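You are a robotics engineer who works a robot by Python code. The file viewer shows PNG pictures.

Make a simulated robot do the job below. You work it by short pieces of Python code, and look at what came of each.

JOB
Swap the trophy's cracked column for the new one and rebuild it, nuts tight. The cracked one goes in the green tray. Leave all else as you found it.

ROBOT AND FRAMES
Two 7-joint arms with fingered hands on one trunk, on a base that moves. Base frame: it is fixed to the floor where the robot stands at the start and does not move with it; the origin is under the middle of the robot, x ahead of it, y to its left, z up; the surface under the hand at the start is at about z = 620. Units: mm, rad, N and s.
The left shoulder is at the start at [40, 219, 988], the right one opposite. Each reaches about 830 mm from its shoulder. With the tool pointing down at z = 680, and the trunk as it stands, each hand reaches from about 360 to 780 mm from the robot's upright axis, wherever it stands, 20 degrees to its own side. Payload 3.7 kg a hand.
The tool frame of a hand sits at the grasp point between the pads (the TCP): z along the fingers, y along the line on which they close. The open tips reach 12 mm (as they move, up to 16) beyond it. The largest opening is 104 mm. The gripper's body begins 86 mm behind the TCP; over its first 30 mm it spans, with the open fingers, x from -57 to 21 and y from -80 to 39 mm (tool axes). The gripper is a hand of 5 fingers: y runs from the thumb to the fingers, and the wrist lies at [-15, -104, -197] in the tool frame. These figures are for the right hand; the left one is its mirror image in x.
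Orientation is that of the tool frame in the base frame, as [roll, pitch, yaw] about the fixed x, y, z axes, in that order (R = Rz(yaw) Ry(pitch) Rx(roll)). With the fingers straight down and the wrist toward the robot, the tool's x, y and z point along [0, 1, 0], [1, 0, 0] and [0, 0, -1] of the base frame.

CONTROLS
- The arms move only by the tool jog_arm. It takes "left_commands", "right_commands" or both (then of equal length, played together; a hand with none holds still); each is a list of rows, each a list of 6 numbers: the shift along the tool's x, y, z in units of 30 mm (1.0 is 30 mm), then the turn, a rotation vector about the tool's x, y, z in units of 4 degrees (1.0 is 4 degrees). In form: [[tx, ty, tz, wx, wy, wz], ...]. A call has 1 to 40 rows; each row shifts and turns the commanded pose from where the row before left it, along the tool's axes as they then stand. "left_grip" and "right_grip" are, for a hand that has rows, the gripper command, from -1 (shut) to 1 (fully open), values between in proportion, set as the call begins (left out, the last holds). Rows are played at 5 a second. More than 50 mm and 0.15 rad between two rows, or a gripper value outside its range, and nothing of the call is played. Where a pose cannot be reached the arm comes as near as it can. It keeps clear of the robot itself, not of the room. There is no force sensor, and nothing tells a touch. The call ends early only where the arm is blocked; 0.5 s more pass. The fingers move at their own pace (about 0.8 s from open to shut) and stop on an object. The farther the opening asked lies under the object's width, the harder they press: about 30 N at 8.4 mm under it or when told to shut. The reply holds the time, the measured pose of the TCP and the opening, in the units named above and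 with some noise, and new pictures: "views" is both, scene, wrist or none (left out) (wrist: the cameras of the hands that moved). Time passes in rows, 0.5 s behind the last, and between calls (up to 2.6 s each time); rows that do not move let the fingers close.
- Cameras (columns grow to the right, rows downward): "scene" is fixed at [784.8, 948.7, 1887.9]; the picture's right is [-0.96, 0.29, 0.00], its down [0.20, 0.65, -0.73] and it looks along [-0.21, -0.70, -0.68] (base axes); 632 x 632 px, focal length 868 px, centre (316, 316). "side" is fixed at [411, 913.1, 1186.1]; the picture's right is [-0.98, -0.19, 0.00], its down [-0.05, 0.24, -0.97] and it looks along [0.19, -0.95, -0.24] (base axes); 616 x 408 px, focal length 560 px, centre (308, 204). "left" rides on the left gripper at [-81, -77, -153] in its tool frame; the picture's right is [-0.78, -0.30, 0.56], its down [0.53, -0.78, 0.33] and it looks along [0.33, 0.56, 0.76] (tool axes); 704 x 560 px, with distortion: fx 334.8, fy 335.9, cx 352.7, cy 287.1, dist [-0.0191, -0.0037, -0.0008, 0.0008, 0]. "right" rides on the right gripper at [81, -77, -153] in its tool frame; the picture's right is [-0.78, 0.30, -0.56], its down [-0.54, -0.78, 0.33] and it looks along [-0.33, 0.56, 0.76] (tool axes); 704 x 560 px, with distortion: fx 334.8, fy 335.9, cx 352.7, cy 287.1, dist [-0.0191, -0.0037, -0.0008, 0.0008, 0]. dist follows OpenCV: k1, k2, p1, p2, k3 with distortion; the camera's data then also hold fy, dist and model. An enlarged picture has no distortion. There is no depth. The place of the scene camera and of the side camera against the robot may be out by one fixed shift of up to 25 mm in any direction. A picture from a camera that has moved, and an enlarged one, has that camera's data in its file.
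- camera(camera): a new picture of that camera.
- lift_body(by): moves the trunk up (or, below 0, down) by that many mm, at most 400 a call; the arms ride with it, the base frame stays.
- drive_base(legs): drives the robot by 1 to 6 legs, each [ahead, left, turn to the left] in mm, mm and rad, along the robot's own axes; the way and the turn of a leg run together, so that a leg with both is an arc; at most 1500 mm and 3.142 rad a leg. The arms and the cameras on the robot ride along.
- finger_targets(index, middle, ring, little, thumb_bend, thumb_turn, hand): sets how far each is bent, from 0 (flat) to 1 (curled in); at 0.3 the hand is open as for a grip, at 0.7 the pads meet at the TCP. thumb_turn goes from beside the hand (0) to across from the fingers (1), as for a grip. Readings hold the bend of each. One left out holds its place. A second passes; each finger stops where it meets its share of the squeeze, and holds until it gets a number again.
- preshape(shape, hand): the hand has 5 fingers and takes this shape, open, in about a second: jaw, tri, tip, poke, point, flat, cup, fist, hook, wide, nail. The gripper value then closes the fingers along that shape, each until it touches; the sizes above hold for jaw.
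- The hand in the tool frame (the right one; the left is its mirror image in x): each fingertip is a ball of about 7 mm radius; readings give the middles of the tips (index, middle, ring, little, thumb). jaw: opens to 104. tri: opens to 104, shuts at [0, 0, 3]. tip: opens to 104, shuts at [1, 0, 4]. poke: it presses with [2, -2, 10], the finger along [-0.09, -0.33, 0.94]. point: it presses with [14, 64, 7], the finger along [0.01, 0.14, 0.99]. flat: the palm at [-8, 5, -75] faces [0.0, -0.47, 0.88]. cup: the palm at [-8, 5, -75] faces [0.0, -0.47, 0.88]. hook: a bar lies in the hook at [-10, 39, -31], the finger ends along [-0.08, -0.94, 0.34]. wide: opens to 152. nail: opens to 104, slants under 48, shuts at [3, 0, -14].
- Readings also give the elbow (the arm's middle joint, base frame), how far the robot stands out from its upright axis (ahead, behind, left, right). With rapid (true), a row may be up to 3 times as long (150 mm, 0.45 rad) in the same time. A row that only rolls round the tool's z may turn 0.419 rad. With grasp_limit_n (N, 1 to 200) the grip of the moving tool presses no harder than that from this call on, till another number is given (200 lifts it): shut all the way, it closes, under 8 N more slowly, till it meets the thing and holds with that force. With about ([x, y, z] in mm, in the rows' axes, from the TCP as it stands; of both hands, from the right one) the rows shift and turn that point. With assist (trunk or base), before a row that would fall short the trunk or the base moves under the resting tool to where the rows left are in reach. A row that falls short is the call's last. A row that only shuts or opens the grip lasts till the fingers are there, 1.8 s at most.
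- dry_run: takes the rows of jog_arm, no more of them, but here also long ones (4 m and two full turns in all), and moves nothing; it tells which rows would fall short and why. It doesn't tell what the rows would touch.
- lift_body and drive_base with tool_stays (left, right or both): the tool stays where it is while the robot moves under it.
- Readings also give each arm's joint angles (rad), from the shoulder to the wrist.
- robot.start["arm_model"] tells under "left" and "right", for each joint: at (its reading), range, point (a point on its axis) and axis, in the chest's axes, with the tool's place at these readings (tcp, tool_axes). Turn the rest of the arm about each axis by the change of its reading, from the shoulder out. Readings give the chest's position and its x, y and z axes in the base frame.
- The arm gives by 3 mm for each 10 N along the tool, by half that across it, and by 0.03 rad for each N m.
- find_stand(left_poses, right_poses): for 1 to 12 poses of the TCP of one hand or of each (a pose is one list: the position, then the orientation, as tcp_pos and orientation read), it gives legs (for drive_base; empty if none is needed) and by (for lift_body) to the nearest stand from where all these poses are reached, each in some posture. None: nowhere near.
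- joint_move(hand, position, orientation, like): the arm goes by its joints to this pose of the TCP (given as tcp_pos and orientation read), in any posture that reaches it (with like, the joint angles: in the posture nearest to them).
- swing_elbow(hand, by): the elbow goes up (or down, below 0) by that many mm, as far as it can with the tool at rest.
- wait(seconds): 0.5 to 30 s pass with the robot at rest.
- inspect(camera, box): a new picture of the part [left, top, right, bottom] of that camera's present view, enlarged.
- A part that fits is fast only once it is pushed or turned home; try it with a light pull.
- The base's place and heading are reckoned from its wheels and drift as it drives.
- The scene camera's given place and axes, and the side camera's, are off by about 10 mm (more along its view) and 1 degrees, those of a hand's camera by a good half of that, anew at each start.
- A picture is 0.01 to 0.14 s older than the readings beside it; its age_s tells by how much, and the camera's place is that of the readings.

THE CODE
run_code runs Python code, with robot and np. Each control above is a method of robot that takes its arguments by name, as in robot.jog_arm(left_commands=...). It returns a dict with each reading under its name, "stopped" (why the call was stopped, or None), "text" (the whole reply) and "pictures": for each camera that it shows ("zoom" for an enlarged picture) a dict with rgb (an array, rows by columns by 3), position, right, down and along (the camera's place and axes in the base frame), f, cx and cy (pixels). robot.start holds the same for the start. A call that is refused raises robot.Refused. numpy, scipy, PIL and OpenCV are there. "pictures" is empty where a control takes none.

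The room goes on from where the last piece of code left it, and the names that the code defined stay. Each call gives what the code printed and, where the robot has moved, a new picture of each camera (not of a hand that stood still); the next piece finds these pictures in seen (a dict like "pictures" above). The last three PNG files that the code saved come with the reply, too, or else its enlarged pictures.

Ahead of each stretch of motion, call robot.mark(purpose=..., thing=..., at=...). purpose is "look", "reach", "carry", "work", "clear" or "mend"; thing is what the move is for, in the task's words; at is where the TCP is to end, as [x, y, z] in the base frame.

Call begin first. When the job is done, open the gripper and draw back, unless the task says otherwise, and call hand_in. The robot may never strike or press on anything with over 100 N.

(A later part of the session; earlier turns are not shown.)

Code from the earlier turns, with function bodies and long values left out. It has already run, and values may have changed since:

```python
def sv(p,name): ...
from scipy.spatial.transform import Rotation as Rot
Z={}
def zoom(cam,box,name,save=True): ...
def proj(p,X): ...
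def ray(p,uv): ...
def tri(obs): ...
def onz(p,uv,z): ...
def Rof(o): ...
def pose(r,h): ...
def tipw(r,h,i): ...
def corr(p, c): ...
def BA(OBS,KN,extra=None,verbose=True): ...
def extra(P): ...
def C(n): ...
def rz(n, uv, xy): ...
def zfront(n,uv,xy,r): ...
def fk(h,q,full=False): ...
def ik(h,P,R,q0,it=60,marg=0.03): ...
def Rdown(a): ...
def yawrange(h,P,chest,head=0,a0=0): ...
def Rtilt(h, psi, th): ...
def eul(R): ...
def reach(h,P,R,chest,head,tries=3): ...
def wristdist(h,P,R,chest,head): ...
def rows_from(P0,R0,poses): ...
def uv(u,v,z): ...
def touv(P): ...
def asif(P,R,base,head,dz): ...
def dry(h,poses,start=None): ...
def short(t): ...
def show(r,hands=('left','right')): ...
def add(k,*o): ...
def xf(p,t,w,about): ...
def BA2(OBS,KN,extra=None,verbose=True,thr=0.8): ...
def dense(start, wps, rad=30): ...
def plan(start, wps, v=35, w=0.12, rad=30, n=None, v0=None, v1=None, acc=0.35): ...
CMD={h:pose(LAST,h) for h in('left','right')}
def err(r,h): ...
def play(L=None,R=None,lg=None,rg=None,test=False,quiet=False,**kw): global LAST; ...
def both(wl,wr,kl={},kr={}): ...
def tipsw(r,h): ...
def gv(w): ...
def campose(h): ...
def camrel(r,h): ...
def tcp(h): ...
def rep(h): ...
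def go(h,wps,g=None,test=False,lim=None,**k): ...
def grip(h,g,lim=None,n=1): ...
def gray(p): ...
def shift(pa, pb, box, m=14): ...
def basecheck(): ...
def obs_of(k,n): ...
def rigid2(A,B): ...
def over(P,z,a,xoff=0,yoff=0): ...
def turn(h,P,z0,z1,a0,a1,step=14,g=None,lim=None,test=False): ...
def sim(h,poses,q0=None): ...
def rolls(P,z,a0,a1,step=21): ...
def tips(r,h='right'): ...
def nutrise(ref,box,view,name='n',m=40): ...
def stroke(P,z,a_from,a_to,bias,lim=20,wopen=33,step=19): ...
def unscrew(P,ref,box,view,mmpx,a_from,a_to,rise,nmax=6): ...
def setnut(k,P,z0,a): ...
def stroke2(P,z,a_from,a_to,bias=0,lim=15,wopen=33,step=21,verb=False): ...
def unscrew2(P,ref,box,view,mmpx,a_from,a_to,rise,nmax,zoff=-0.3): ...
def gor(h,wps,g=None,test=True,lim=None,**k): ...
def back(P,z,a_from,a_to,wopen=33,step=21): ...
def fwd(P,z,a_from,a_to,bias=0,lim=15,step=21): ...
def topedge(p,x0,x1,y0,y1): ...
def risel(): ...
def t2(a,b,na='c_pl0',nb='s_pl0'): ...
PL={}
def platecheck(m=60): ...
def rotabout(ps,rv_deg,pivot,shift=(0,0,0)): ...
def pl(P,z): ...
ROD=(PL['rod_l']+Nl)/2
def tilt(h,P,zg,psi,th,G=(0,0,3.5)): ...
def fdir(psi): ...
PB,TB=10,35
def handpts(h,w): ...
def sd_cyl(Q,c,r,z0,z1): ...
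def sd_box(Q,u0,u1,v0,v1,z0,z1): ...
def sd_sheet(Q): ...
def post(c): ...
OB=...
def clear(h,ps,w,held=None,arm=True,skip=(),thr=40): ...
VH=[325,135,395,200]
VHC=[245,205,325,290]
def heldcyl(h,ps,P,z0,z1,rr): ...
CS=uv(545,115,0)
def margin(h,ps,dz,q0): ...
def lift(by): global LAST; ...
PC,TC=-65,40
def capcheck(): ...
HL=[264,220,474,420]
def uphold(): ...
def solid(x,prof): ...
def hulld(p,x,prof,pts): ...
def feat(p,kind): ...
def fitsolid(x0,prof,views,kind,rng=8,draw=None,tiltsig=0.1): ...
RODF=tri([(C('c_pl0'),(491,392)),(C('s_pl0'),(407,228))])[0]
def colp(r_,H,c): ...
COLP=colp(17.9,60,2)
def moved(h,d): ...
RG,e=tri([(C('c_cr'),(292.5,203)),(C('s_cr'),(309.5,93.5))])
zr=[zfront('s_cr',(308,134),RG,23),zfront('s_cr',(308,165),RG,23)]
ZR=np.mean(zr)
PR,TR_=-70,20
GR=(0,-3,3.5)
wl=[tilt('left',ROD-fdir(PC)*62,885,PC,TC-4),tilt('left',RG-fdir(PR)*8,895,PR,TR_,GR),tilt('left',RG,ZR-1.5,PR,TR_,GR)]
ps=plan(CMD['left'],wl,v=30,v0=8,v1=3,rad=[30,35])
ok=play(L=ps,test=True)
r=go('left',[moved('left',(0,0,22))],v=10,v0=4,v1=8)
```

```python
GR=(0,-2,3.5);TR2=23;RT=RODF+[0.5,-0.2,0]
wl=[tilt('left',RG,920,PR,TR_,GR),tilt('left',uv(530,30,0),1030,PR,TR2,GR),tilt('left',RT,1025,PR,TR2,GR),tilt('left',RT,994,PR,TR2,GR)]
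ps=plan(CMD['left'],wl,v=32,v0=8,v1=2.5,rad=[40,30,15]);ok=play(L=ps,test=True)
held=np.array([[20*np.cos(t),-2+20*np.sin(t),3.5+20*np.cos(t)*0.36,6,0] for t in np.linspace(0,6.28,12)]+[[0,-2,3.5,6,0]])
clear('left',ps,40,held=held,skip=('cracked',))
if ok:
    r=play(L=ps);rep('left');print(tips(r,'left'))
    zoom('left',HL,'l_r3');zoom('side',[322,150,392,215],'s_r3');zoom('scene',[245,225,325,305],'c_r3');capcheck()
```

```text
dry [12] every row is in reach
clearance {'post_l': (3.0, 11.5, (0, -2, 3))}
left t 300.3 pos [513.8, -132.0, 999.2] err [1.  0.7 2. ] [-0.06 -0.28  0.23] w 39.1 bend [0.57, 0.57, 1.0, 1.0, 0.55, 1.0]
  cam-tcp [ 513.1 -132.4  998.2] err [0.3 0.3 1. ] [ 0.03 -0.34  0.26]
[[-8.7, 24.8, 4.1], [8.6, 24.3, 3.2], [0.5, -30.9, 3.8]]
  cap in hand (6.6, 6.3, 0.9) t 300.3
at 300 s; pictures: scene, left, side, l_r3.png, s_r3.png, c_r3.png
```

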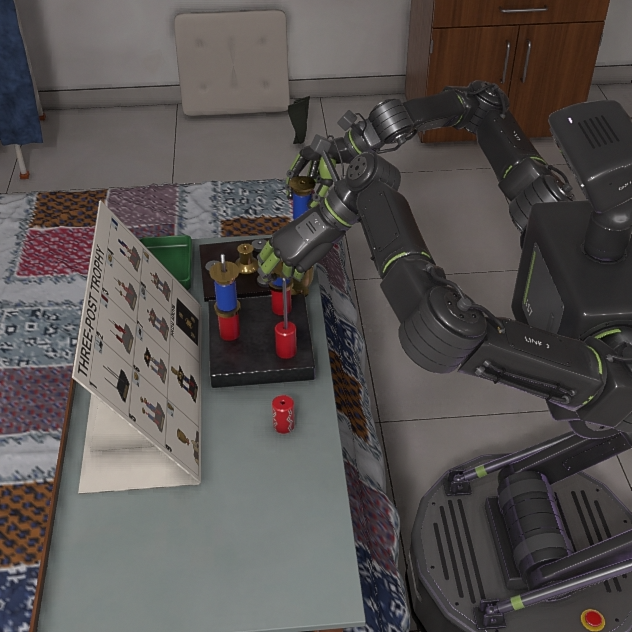

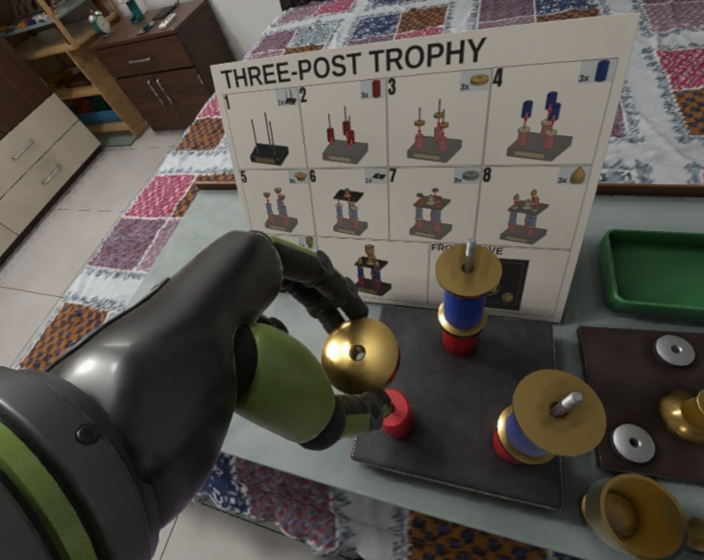

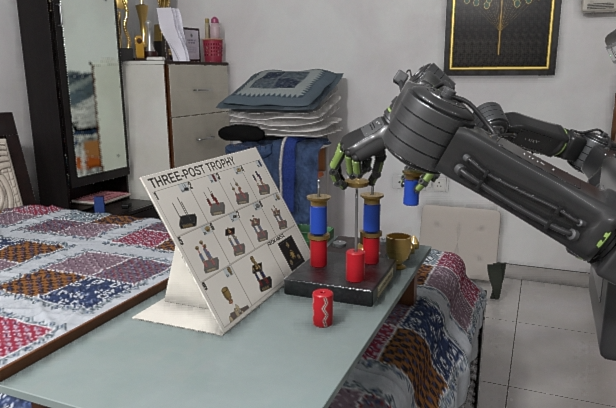

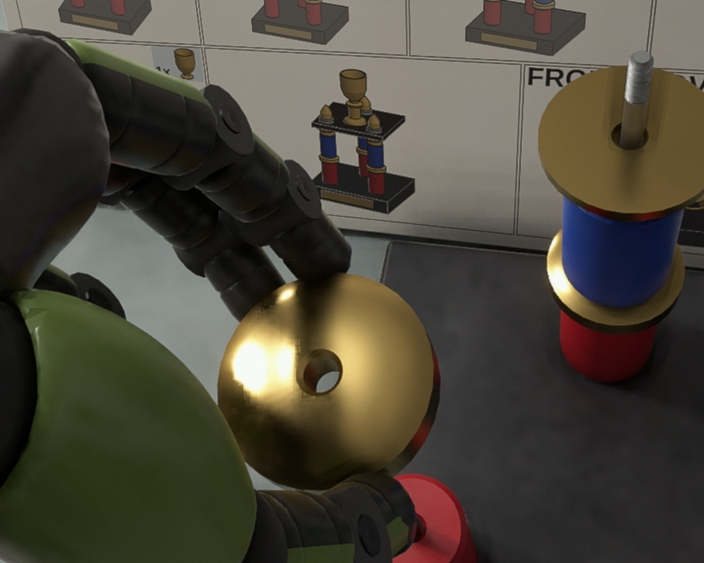

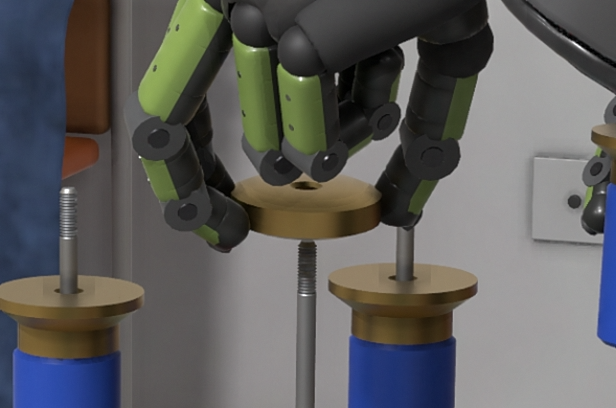

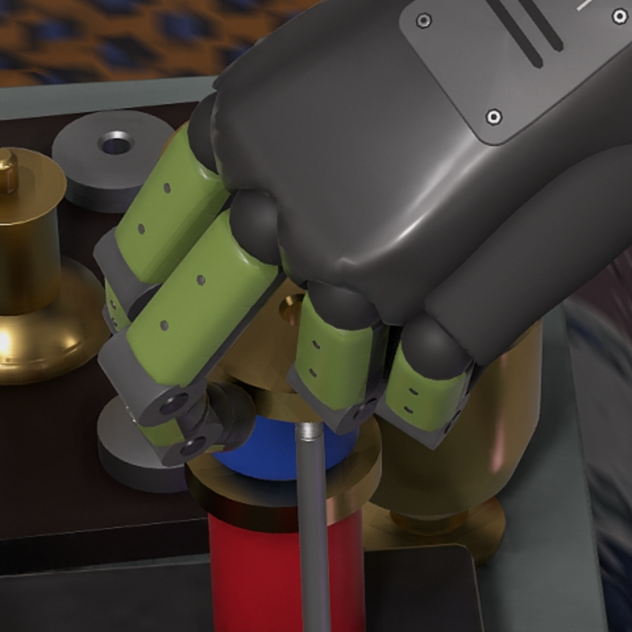

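```python
X,e=tri([(C('s_r3'),(306,184.5)),(C('c_r3'),(302.5,309))]);print(X-RODF,e)
X2,e=tri([(C('s_r3'),(306,184.5)),(C('l_r3'),(320,371.5))]);print(X2-RODF,e)
print(proj(C('l_r3'),PL['rod_f']),'seen (641,57)')
```

```text
[ 0.50870038  1.04543591 17.82868779] [0.1539707990824878, 0.1539707990826278]
[ 0.73902271  0.48355247 17.91940911] [0.33202157397214493, 0.33202157397228044]
[642.25760557  58.78960672] seen (641,57)
at 300 s; pictures: none, as the robot has not moved
```

```python
clear('left',plan(CMD['left'],[moved('left',(-0.6,-0.4,-130.6))],v=18),40)
r=go('left',[moved('left',(-0.6,-0.4,-22))],v=5,v0=3,v1=5)
p=zoom('left',HL,'a');s=shift(Z['l_r3'],p,(350,400,445,480),m=30);print('in hand',s,tips(r,'left'))
zoom('side',[322,150,392,215],'b')
```

```text
clearance {'post_l': (0.6, 9.5, (0, -27, 3))}
left t 301.7 pos [511.9, -133.1, 976.4] err [-0.3 -0.   1.2] [-0.06 -0.28  0.23] w 39.1 bend [0.57, 0.57, 1.0, 1.0, 0.55, 1.0]
  cam-tcp [ 510.6 -133.6  976.2] err [-1.6 -0.5  1. ] [-0.04 -0.33  0.31]
in hand (0.4, -0.6, 0.98) [[-8.7, 24.8, 4.1], [8.6, 24.3, 3.2], [0.5, -30.9, 3.8]]
at 302 s; pictures: scene, left, side, a.png, b.png
```

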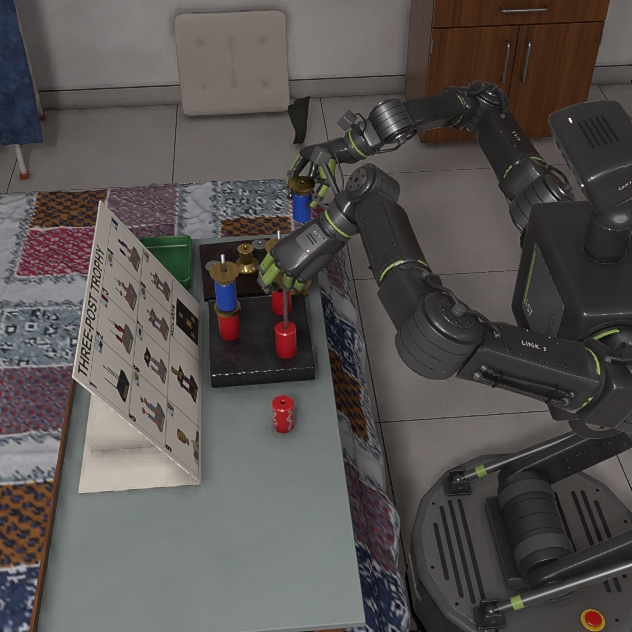

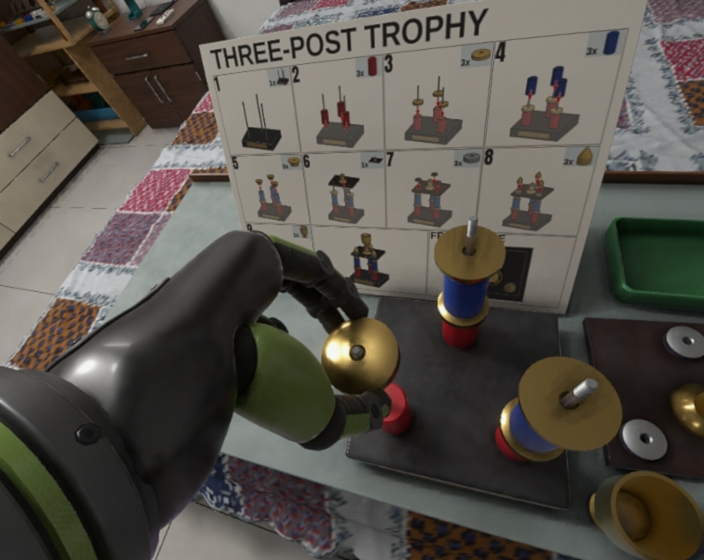

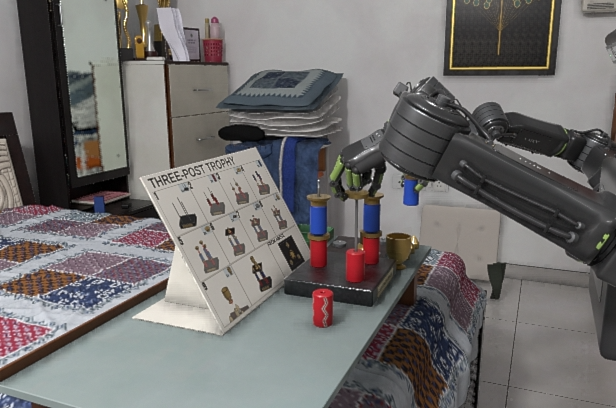

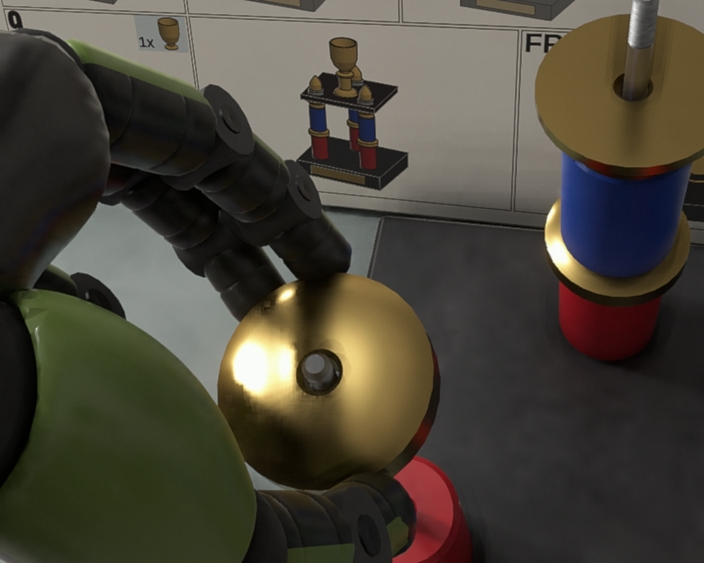

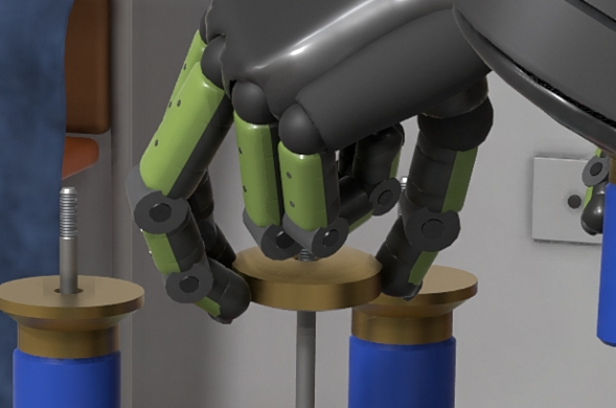

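```python
r=go('left',[moved('left',(0.4,0.2,-108.6))],v=16,v0=5,v1=2.5,acc=0.2)
p=zoom('left',HL,'a');s=shift(Z['l_r3'],p,(350,400,445,480),m=30);print('in hand',s,tips(r,'left'))
zoom('scene',[245,275,330,370],'b');zoom('side',[325,215,395,285],'c');capcheck()
```

```text
left t 304.4 pos [512.3, -132.6, 868.3] err [-0.3  0.3  1.7] [ 0.09 -0.34  0.21] w 39.9 bend [0.57, 0.57, 1.0, 1.0, 0.55, 1.0]
  cam-tcp [ 512.2 -132.2  866.9] err [-0.4  0.7  0.3] [ 0.05 -0.34  0.36]
in hand (-2.1, 10.5, 0.83) [[-8.7, 24.8, 4.1], [8.6, 24.3, 3.2], [0.5, -30.9, 3.8]]
  cap in hand (5.1, 2.0, 0.93) t 304.4
at 304 s; pictures: scene, left, side, a.png, b.png, c.png
```

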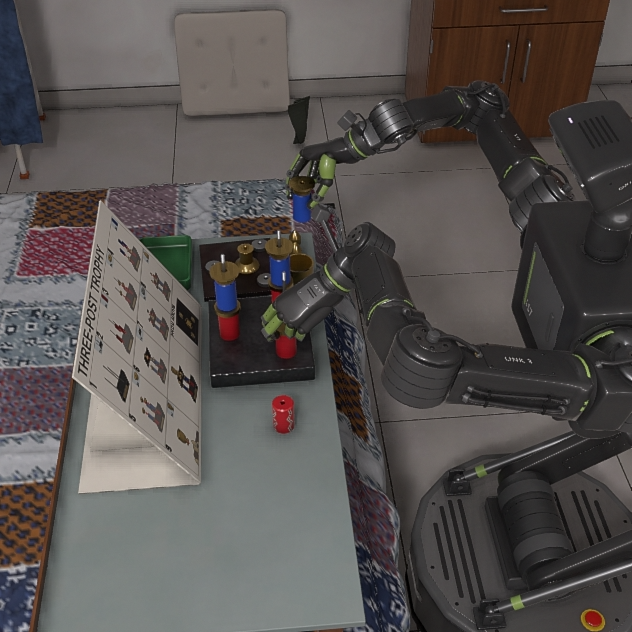

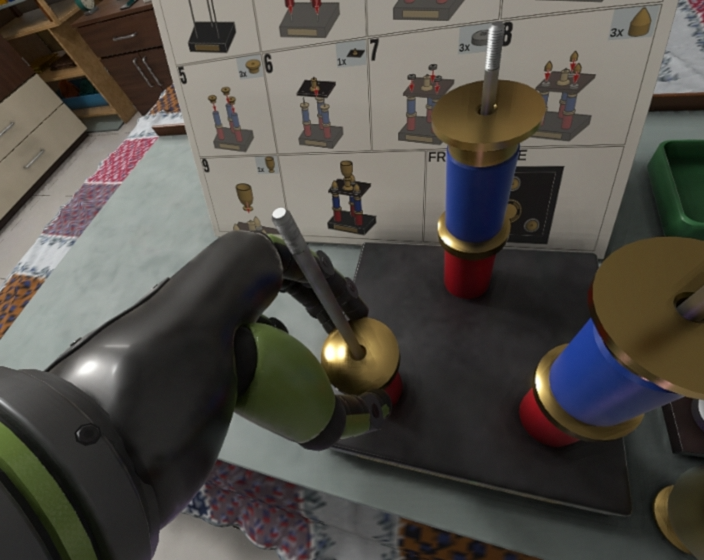

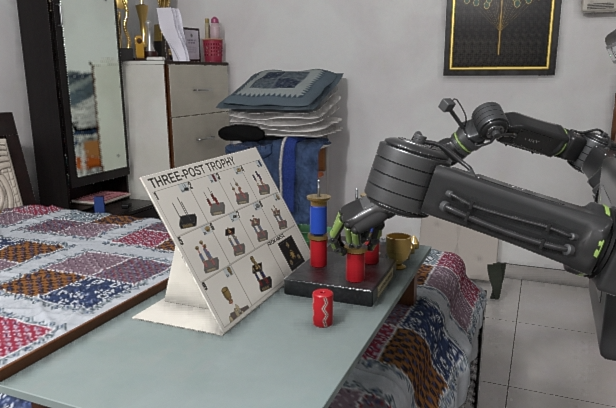

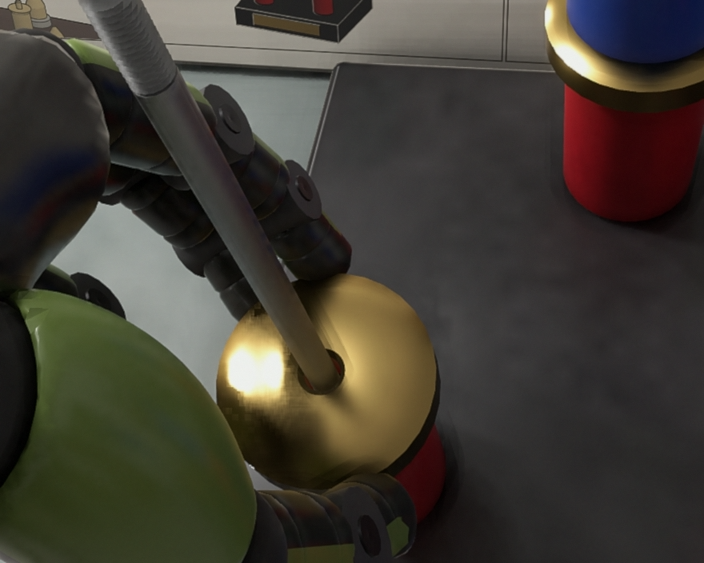

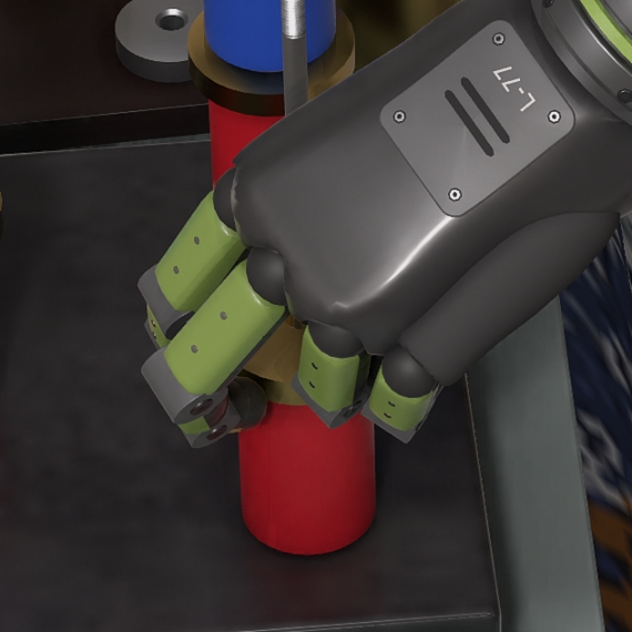

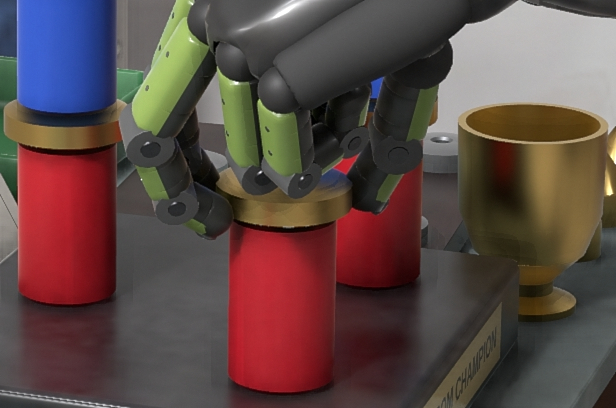

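```python
robot.mark(purpose='clear',thing='ring',at=[float(x) for x in uv(410,380,1000)])
r=grip('left',gv(68))
TRAY=uv(745,-305,0);q0=np.array([1.5,0.4,-1.8,1.2,-2.2,1.0,-0.6])
for dz in(0,200):
  for psi,th in((10,30),(25,30),(10,40),(25,40),(40,40)):
    ok,q,m,j=margin('right',tilt('right',TRAY,818,psi,th),dz,q0);print('tray',dz,psi,th,ok,np.round(q,2))
  for psi,th in((50,30),(70,30),(50,40),(70,40)):
    ok,q,m,j=margin('right',tilt('right',CS,814,psi,th),dz,q0);print('cs',dz,psi,th,ok,np.round(q,2))
```

```text
left t 305.9 pos [512.3, -132.6, 868.1] err [-0.3  0.3  1.5] [ 0.09 -0.34  0.21] w 69.9 bend [0.44, 0.44, 0.95, 0.96, 0.43, 0.99]
  cam-tcp [ 512.2 -132.1  866.7] err [-0.4  0.8  0.1] [ 0.05 -0.33  0.33]
  tips [[-8.8, 41.2, 4.1], [8.6, 40.9, 4.1], [0.4, -41.5, 2.9]]
tray 0 10 30 True [ 1.7   0.61 -1.85  0.99 -2.11  1.05 -1.19]
tray 0 25 30 True [ 1.68  0.69 -1.82  1.   -1.99  0.86 -1.51]
tray 0 10 40 True [ 1.68  0.72 -1.85  1.15 -2.27  0.94 -0.95]
tray 0 25 40 True [ 1.66  0.79 -1.83  1.12 -2.09  0.7  -1.31]
tray 0 40 40 True [ 1.62  0.8  -1.77  0.97 -1.62  0.55 -1.98]
cs 0 50 30 True [ 1.79  0.24 -1.83  1.79 -2.24  1.28 -0.74]
cs 0 70 30 True [ 1.78  0.37 -1.84  1.79 -2.2   0.95 -1.11]
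cs 0 50 40 True [ 1.73  0.32 -1.84  1.89 -2.44  1.22 -0.57]
cs 0 70 40 True [ 1.72  0.46 -1.83  1.85 -2.37  0.83 -0.96]
tray 200 10 30 True [ 1.32  0.44 -1.91  0.64 -2.24  0.71 -1.01]
tray 200 25 30 True [ 1.32  0.51 -1.9   0.66 -2.09  0.49 -1.35]
tray 200 10 40 True [ 1.3   0.53 -1.93  0.79 -2.52  0.62 -0.63]
tray 200 25 40 True [ 1.29  0.59 -1.92  0.75 -2.38  0.33 -0.97]
tray 200 40 40 True [ 1.38  0.46 -2.54  0.5  -2.59 -0.19 -0.37]
cs 200 50 30 True [ 1.4   0.14 -2.05  1.56 -2.67  1.12 -0.53]
cs 200 70 30 True [ 1.39  0.27 -2.02  1.56 -2.72  0.78 -0.84]
cs 200 50 40 True [ 1.51  0.1  -2.29  1.61 -2.83  1.01 -0.09]
cs 200 70 40 False [ 0.78  0.37 -1.22  1.57 -2.83  0.8  -1.48]
at 306 s; pictures: scene, left, side
```

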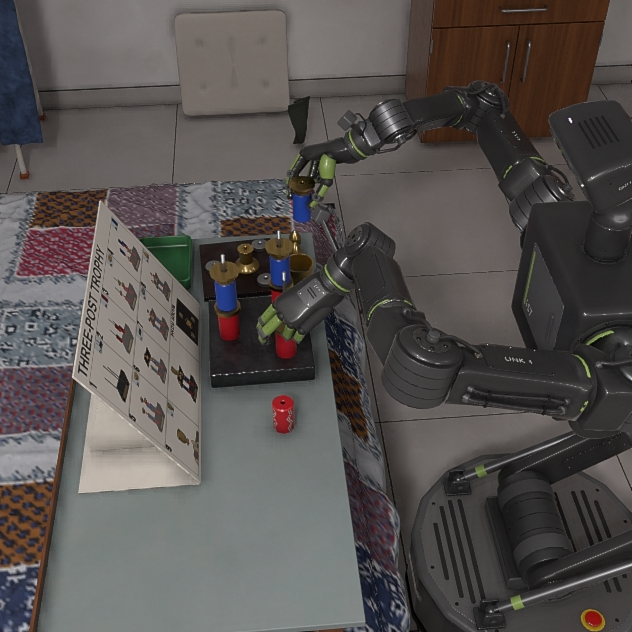

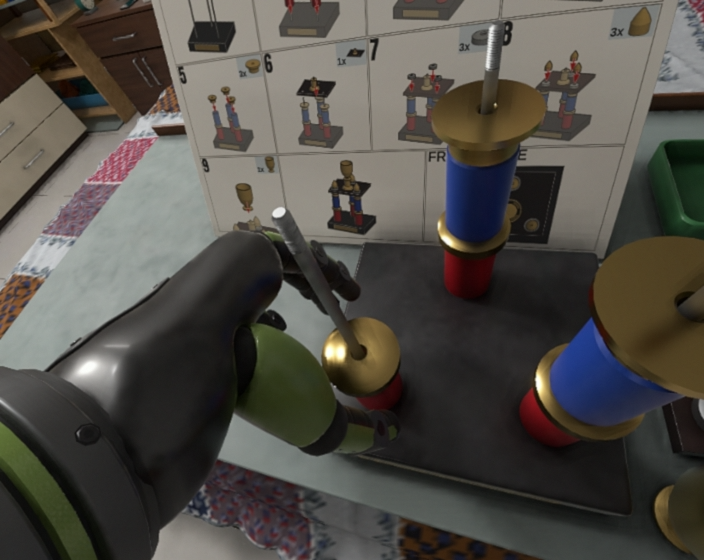

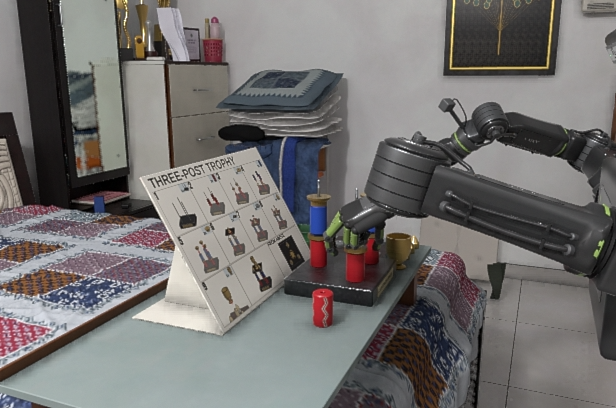

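```python
OB['post_l']=lambda Q:np.min([sd_cyl(Q,ROD,3,800,985),sd_cyl(Q,ROD,18,800,860),sd_cyl(Q,ROD,23,860,871)],0)
OB['cracked']=lambda Q:sd_cyl(Q,CS,18,760,825);OB.pop('new')
wl=[tilt('left',ROD-fdir(PR)*70,915,PR,TR2),tilt('left',uv(490,200,0),965,-90,14),(np.array([480,290,1000.]),Rdown(-20))]
ps=plan(CMD['left'],wl,v=36,v0=8,rad=[35,60]);ok=play(L=ps,test=True);clear('left',ps,68)
if ok:
    r=play(L=ps)
    robot.mark(purpose='carry',thing='blue column with its cap',at=[float(ROD[0]),float(ROD[1]),912])
    r=lift(200);capcheck();sv(Z['cc'],'a.png');zoom('side',[320,175,400,290],'b')
```

```text
dry [15] every row is in reach
clearance {'post_l': (8.8, 0.0, (0, -41, 3))}
left t 309.4 pos [478.1, 290.7, 1002.3] err [-1.9  0.7  2.3] [ 0.05 -0.36 -0.04] w 69.5 bend [0.44, 0.44, 0.95, 0.96, 0.43, 0.99]
left [479.2, 292.0, 1201.0] [-0.8  2.   1. ] [ 0.08 -0.12  0.07]
  cam-tcp [ 479.2  291.8 1200. ] err [-0.8  1.8 -0. ] [-0.   -0.1   0.16]
right [406.7, -383.3, 1142.4] [-2.1 -0.3 -0.5] [-0.09  0.21 -0.36]
  cam-tcp [ 408.  -383.7 1141.1] err [-0.8 -0.7 -1.7] [ 0.07  0.07 -0.48]
312.6 [26.6, 56.9, 1186.4] None
  cap in hand (9.5, 6.5, 0.91) t 312.6
at 313 s; pictures: scene, right, left, side, a.png, b.png
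```

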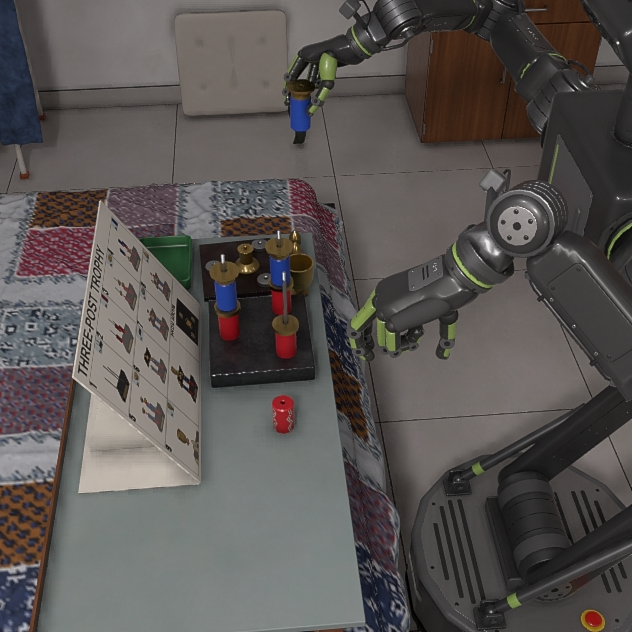

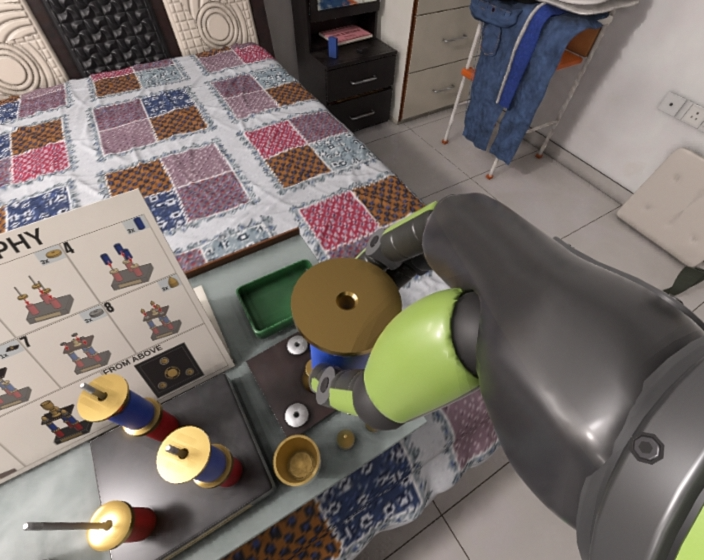

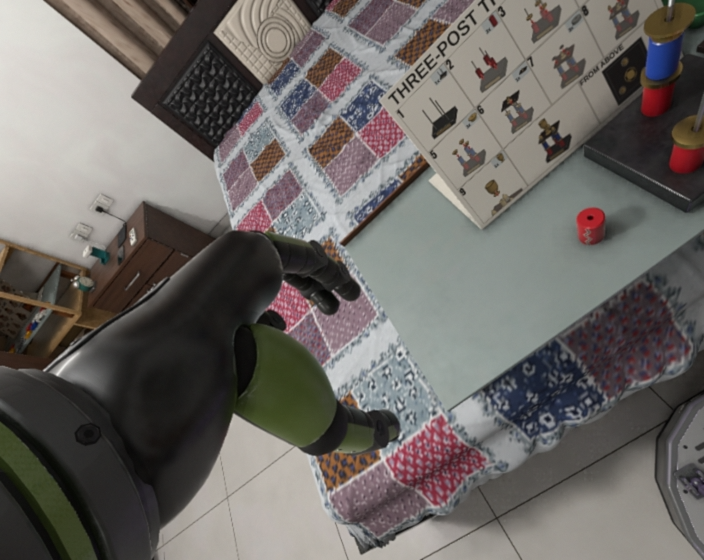

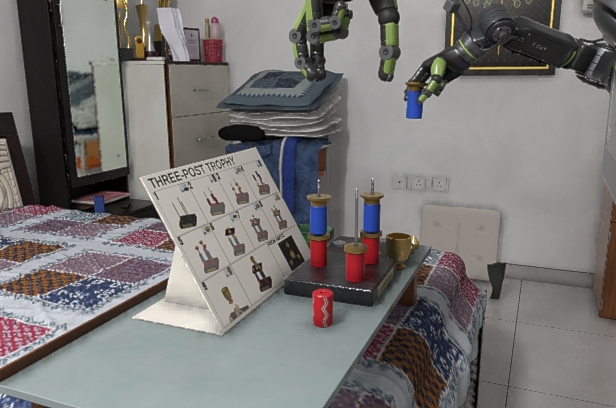

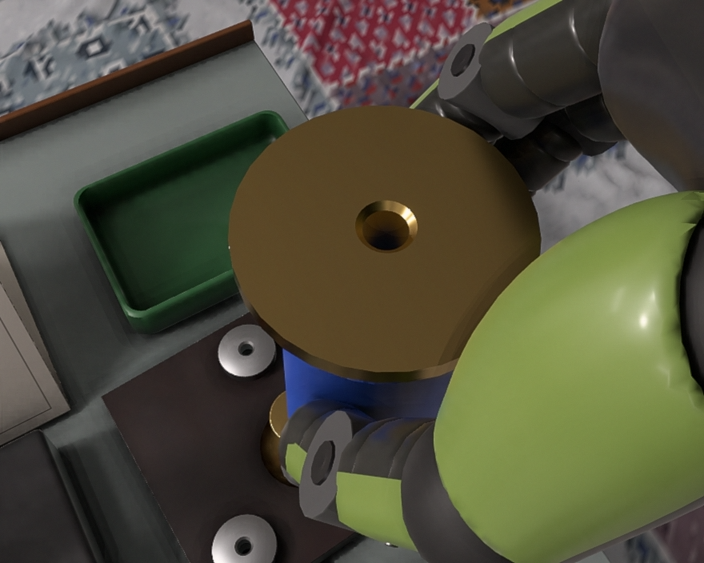

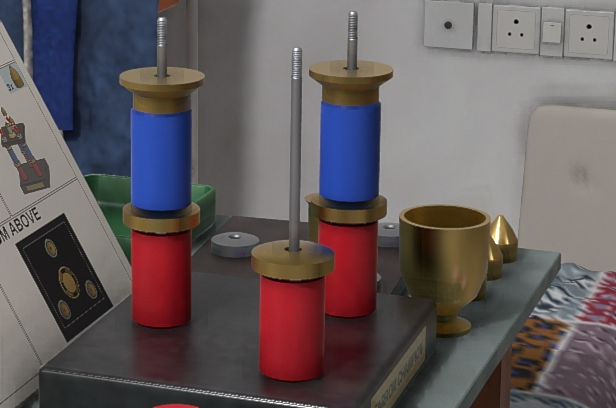

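```python
wr=[tilt('right',ROD+[0.6,0,0],1068,PB,TB),tilt('right',ROD+[0.6,0,0],1030,PB,TB)]
r=go('right',wr,test=True,v=28,v0=8,v1=3,rad=25,acc=0.25);print(tips(r))
zoom('side',VH,'s_b2');zoom('right',[230,220,440,420],'h_b2');zoom('scene',VHC,'c_b2');capcheck()
```

```text
dry [15] every row is in reach
right t 316.7 pos [509.7, -134.8, 1033.3] err [0.3 0.3 0.4] [-0.07  0.27 -0.39] w 29.9 bend [0.6, 0.59, 1.0, 1.0, 0.57, 1.0]
  cam-tcp [ 510.7 -136.5 1033.8] err [ 1.3 -1.3  1. ] [-0.04  0.14 -0.4 ]
[[7.6, 20.7, 3.5], [-8.4, 21.5, 2.9], [0.5, -24.8, 3.9]]
  cap in hand (9.0, 5.1, 0.99) t 316.7
at 317 s; pictures: scene, right, side, s_b2.png, h_b2.png, c_b2.png
```

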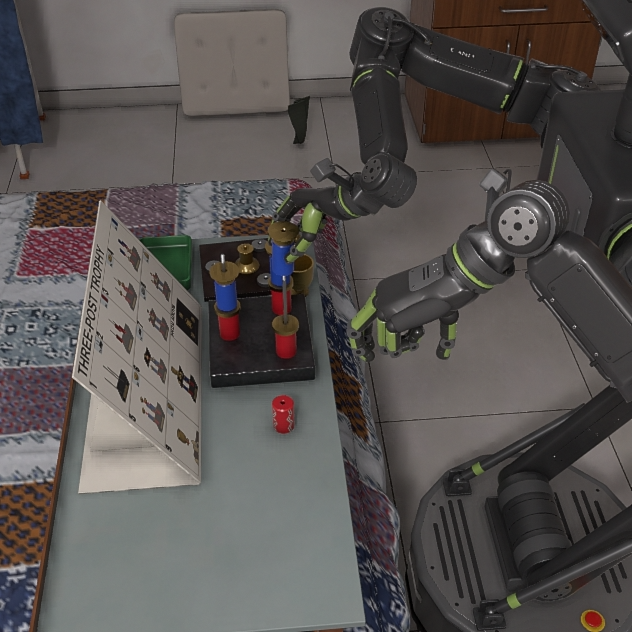

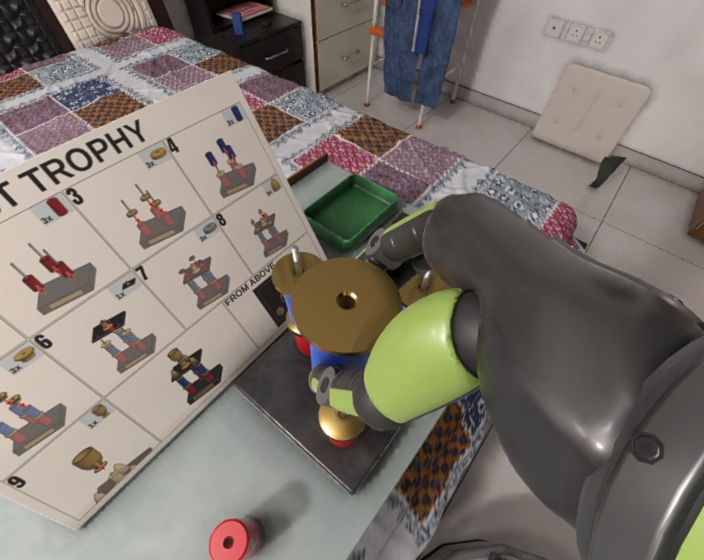

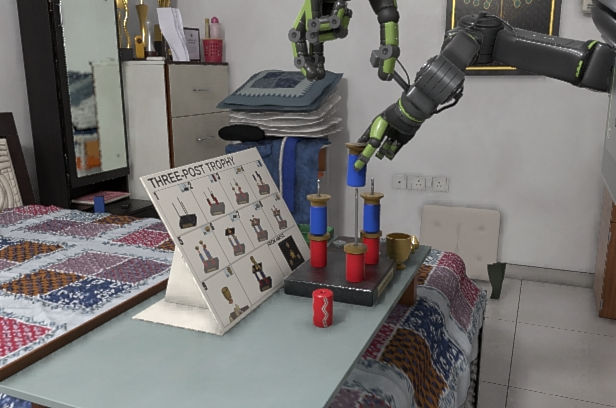

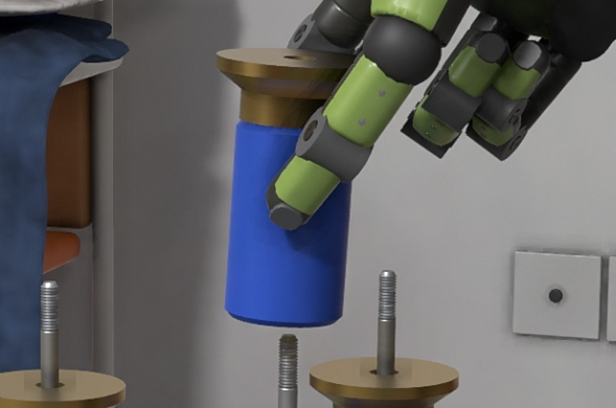

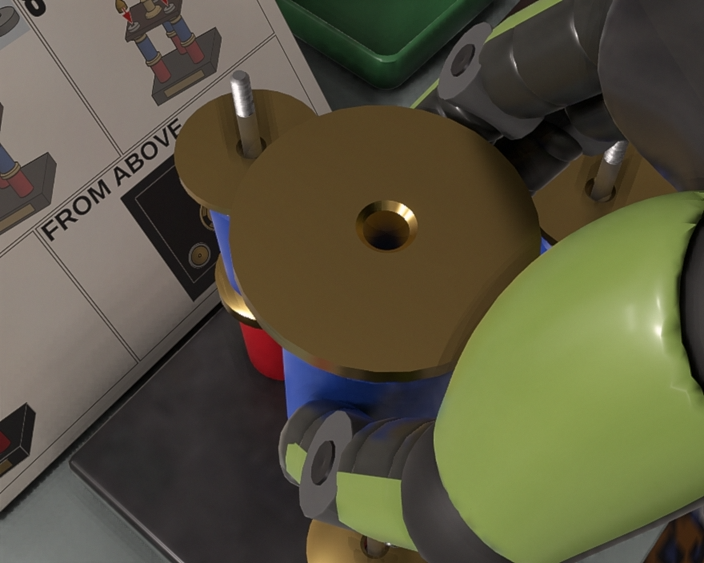

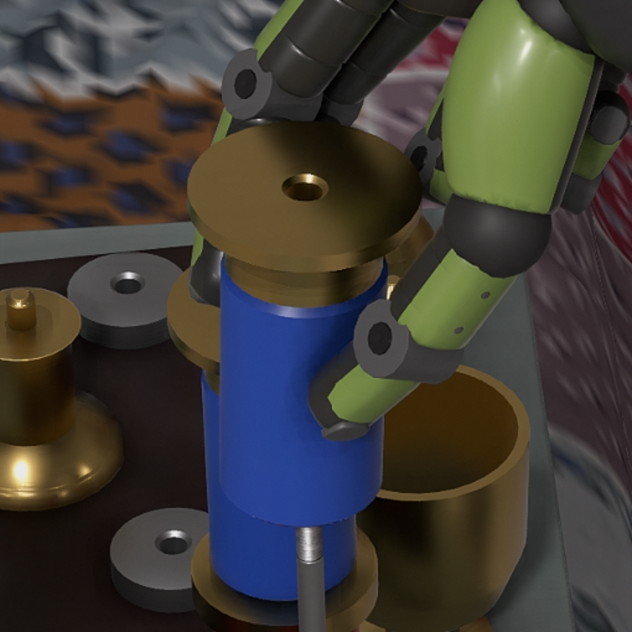

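```python
def fitblue(sn,cn,z0,dy=0):
    x=fitsolid([RODF[0]+1,RODF[1],z0,0,-0.03],COLP,[(sn,[(200,130+dy,262,340+dy),(262,300+dy,370,340+dy),(325,190+dy,370,300+dy)],1),(cn,[(205,275+dy,240,362),(262,505,296,545),(324,495,400,545),(360,400,400,495)],1)],'blue',rng=9,draw='a.png')
    print('   offset to rod',np.round(x[:3]-RODF,2));return x
x=fitblue('s_b2','c_b2',990)
Xc,e=tri([(C('s_b2'),(299,57)),(C('c_b2'),(305,187))]);ax=Rot.from_rotvec([x[3],x[4],0]).as_matrix()[:,2];d=Xc-x[:3];print('cap hole',np.round(Xc-RODF,2),e,'along',d@ax,'off axis',np.round(d-ax*(d@ax),2))
```

```text
fit [ 512.45 -132.83  990.18] tilt [ 2.23 -2.99] [(115, 0.47, -0.57), (53, 0.59, 0.19)]
   offset to rod [1.58 1.64 5.97]
cap hole [-2.19 -0.14 85.03] [0.03205457282734774, 0.03205457282751264] along 79.15195148518563 off axis [0.36 1.31 0.07]
at 317 s; pictures: a.png
```

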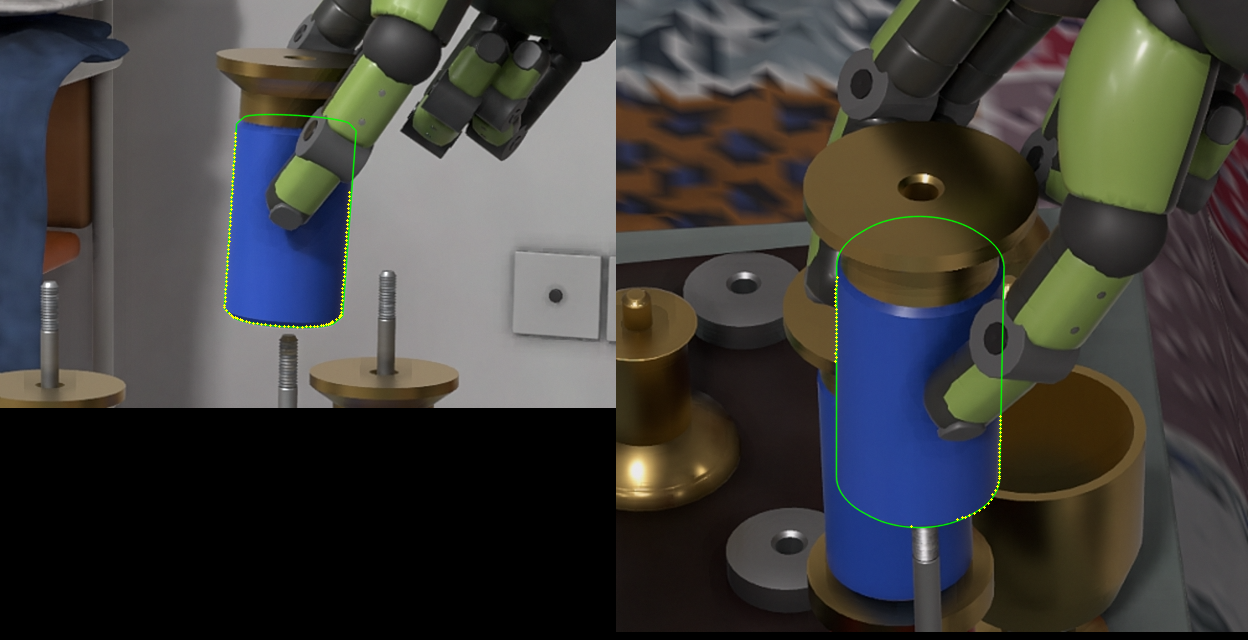

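```python
tgt=rotabout(CMD['right'],[-1.0,2.9,0],x[:3],(-1.55,-1.2,-2.5))
r=go('right',[tgt],v=2.5,w=0.025,v0=2,v1=2)
zoom('side',VH,'s_b3',save=False);zoom('right',[230,220,440,420],'h_b3',save=False);zoom('scene',VHC,'c_b3',save=False)
x=fitblue('s_b3','c_b3',987.5,dy=8)
s=shift(Z['c_b2'],Z['c_b3'],(270,165,340,210),m=30);t=shift(Z['s_b2'],Z['s_b3'],(210,40,300,90),m=30)
Xc,e=tri([(C('s_b3'),(299+t[0],57+t[1])),(C('c_b3'),(305+s[0],187+s[1]))]);print('cap hole',np.round(Xc-RODF,2),e)
```

```text
right t 317.6 pos [511.0, -136.1, 1031.9] err [ 1.  -0.5  1.4] [-0.17  0.2  -0.43] w 29.9 bend [0.6, 0.59, 1.0, 1.0, 0.57, 1.0]
  cam-tcp [ 511.2 -136.  1031.4] err [ 1.2 -0.4  0.9] [-0.11 -0.01 -0.46]
fit [ 511.05 -133.29  988.88] tilt [ 1.91 -0.39] [(111, 0.46, -0.61), (52, 0.65, 0.19)]
   offset to rod [0.17 1.18 4.67]
cap hole [ 2.000e-02 -5.300e-01  8.325e+01] [0.1879286397029381, 0.1879286397028826]
at 318 s; pictures: scene, right, side, a.png
```

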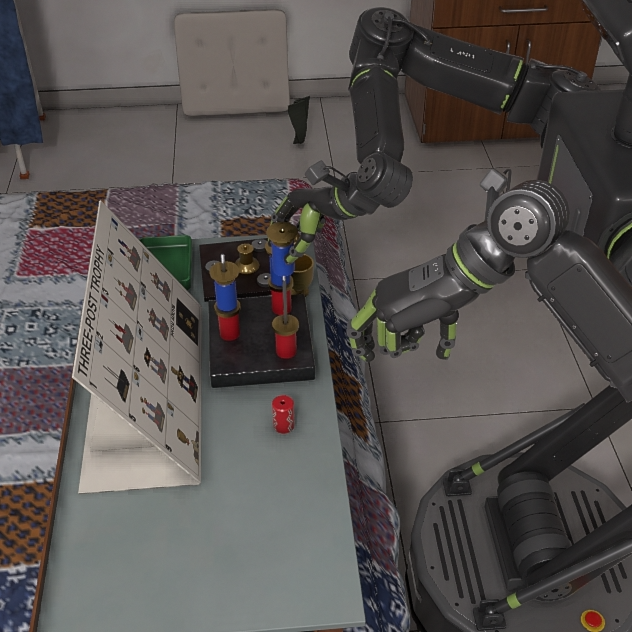

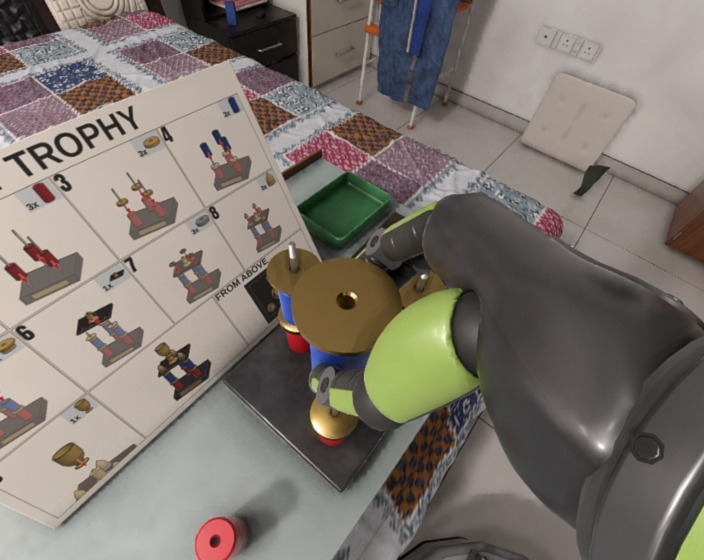

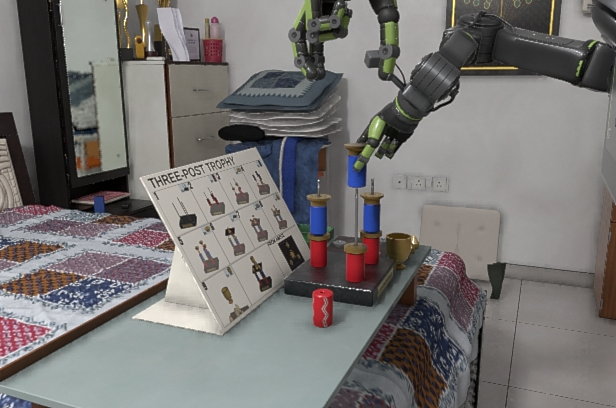

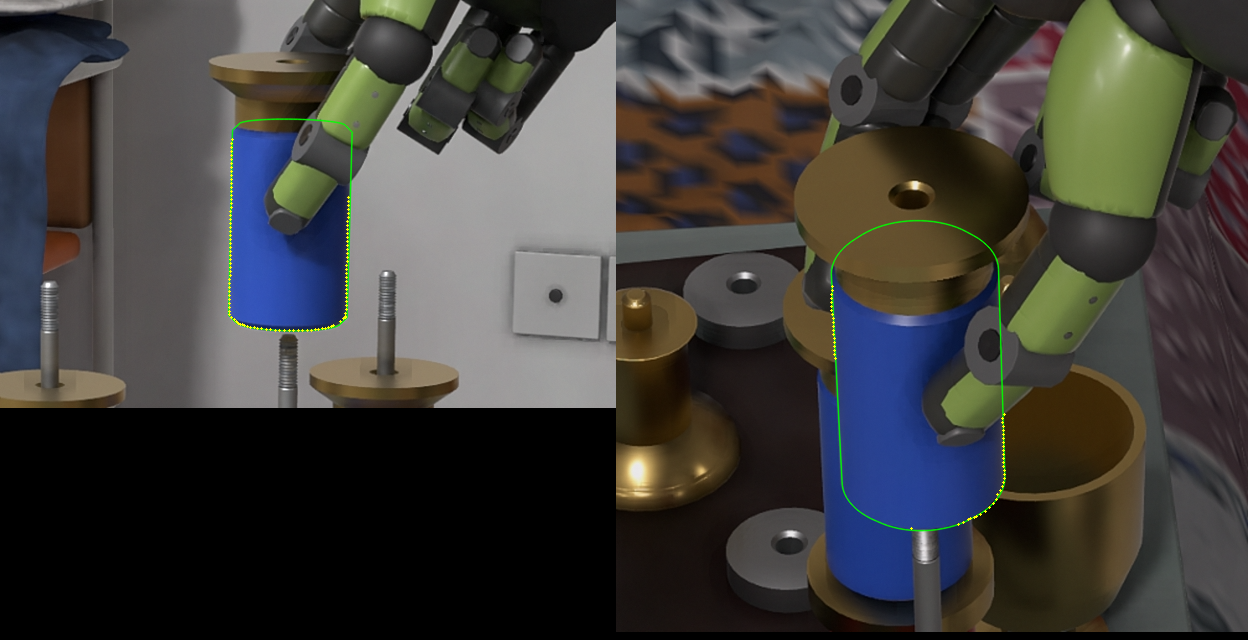

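```python
r=go('right',[moved('right',(0,-0.4,-16))],v=4,v0=3,v1=4)
p=zoom('right',[230,220,440,420],'a');s=shift(Z['h_b3'],p,(330,180,430,260),m=40);print('in hand',s)
if abs(s[0])<8 and abs(s[1])<8 and err(r,'right')[0][2]<3:
    z=[-8,-20,-32,-40,-45,-49,-53,-58,-64,-72]
    r=play(R=[moved('right',(0,0,k)) for k in z]);rep('right')
    zoom('right',[230,220,440,420],'a');zoom('side',[320,165,400,255],'b')
```

```text
right t 319.1 pos [510.0, -136.6, 1015.7] err [-0.  -0.6  1.2] [-0.15  0.09 -0.43] w 29.9 bend [0.6, 0.59, 1.0, 1.0, 0.57, 1.0]
  cam-tcp [ 511.  -136.4 1015.2] err [ 1.  -0.4  0.7] [-0.07  0.04 -0.47]
in hand (0.0, 0.0, 1.0)
right t 321.4 pos [510.8, -136.0, 943.1] err [0.8 0.  0.6] [-0.15  0.09 -0.43] w 29.9 bend [0.6, 0.59, 1.0, 1.0, 0.57, 1.0]
  cam-tcp [ 510.8 -135.9  943. ] err [0.7 0.1 0.5] [-0.13 -0.   -0.46]
at 321 s; pictures: scene, right, side, a.png, b.png
```

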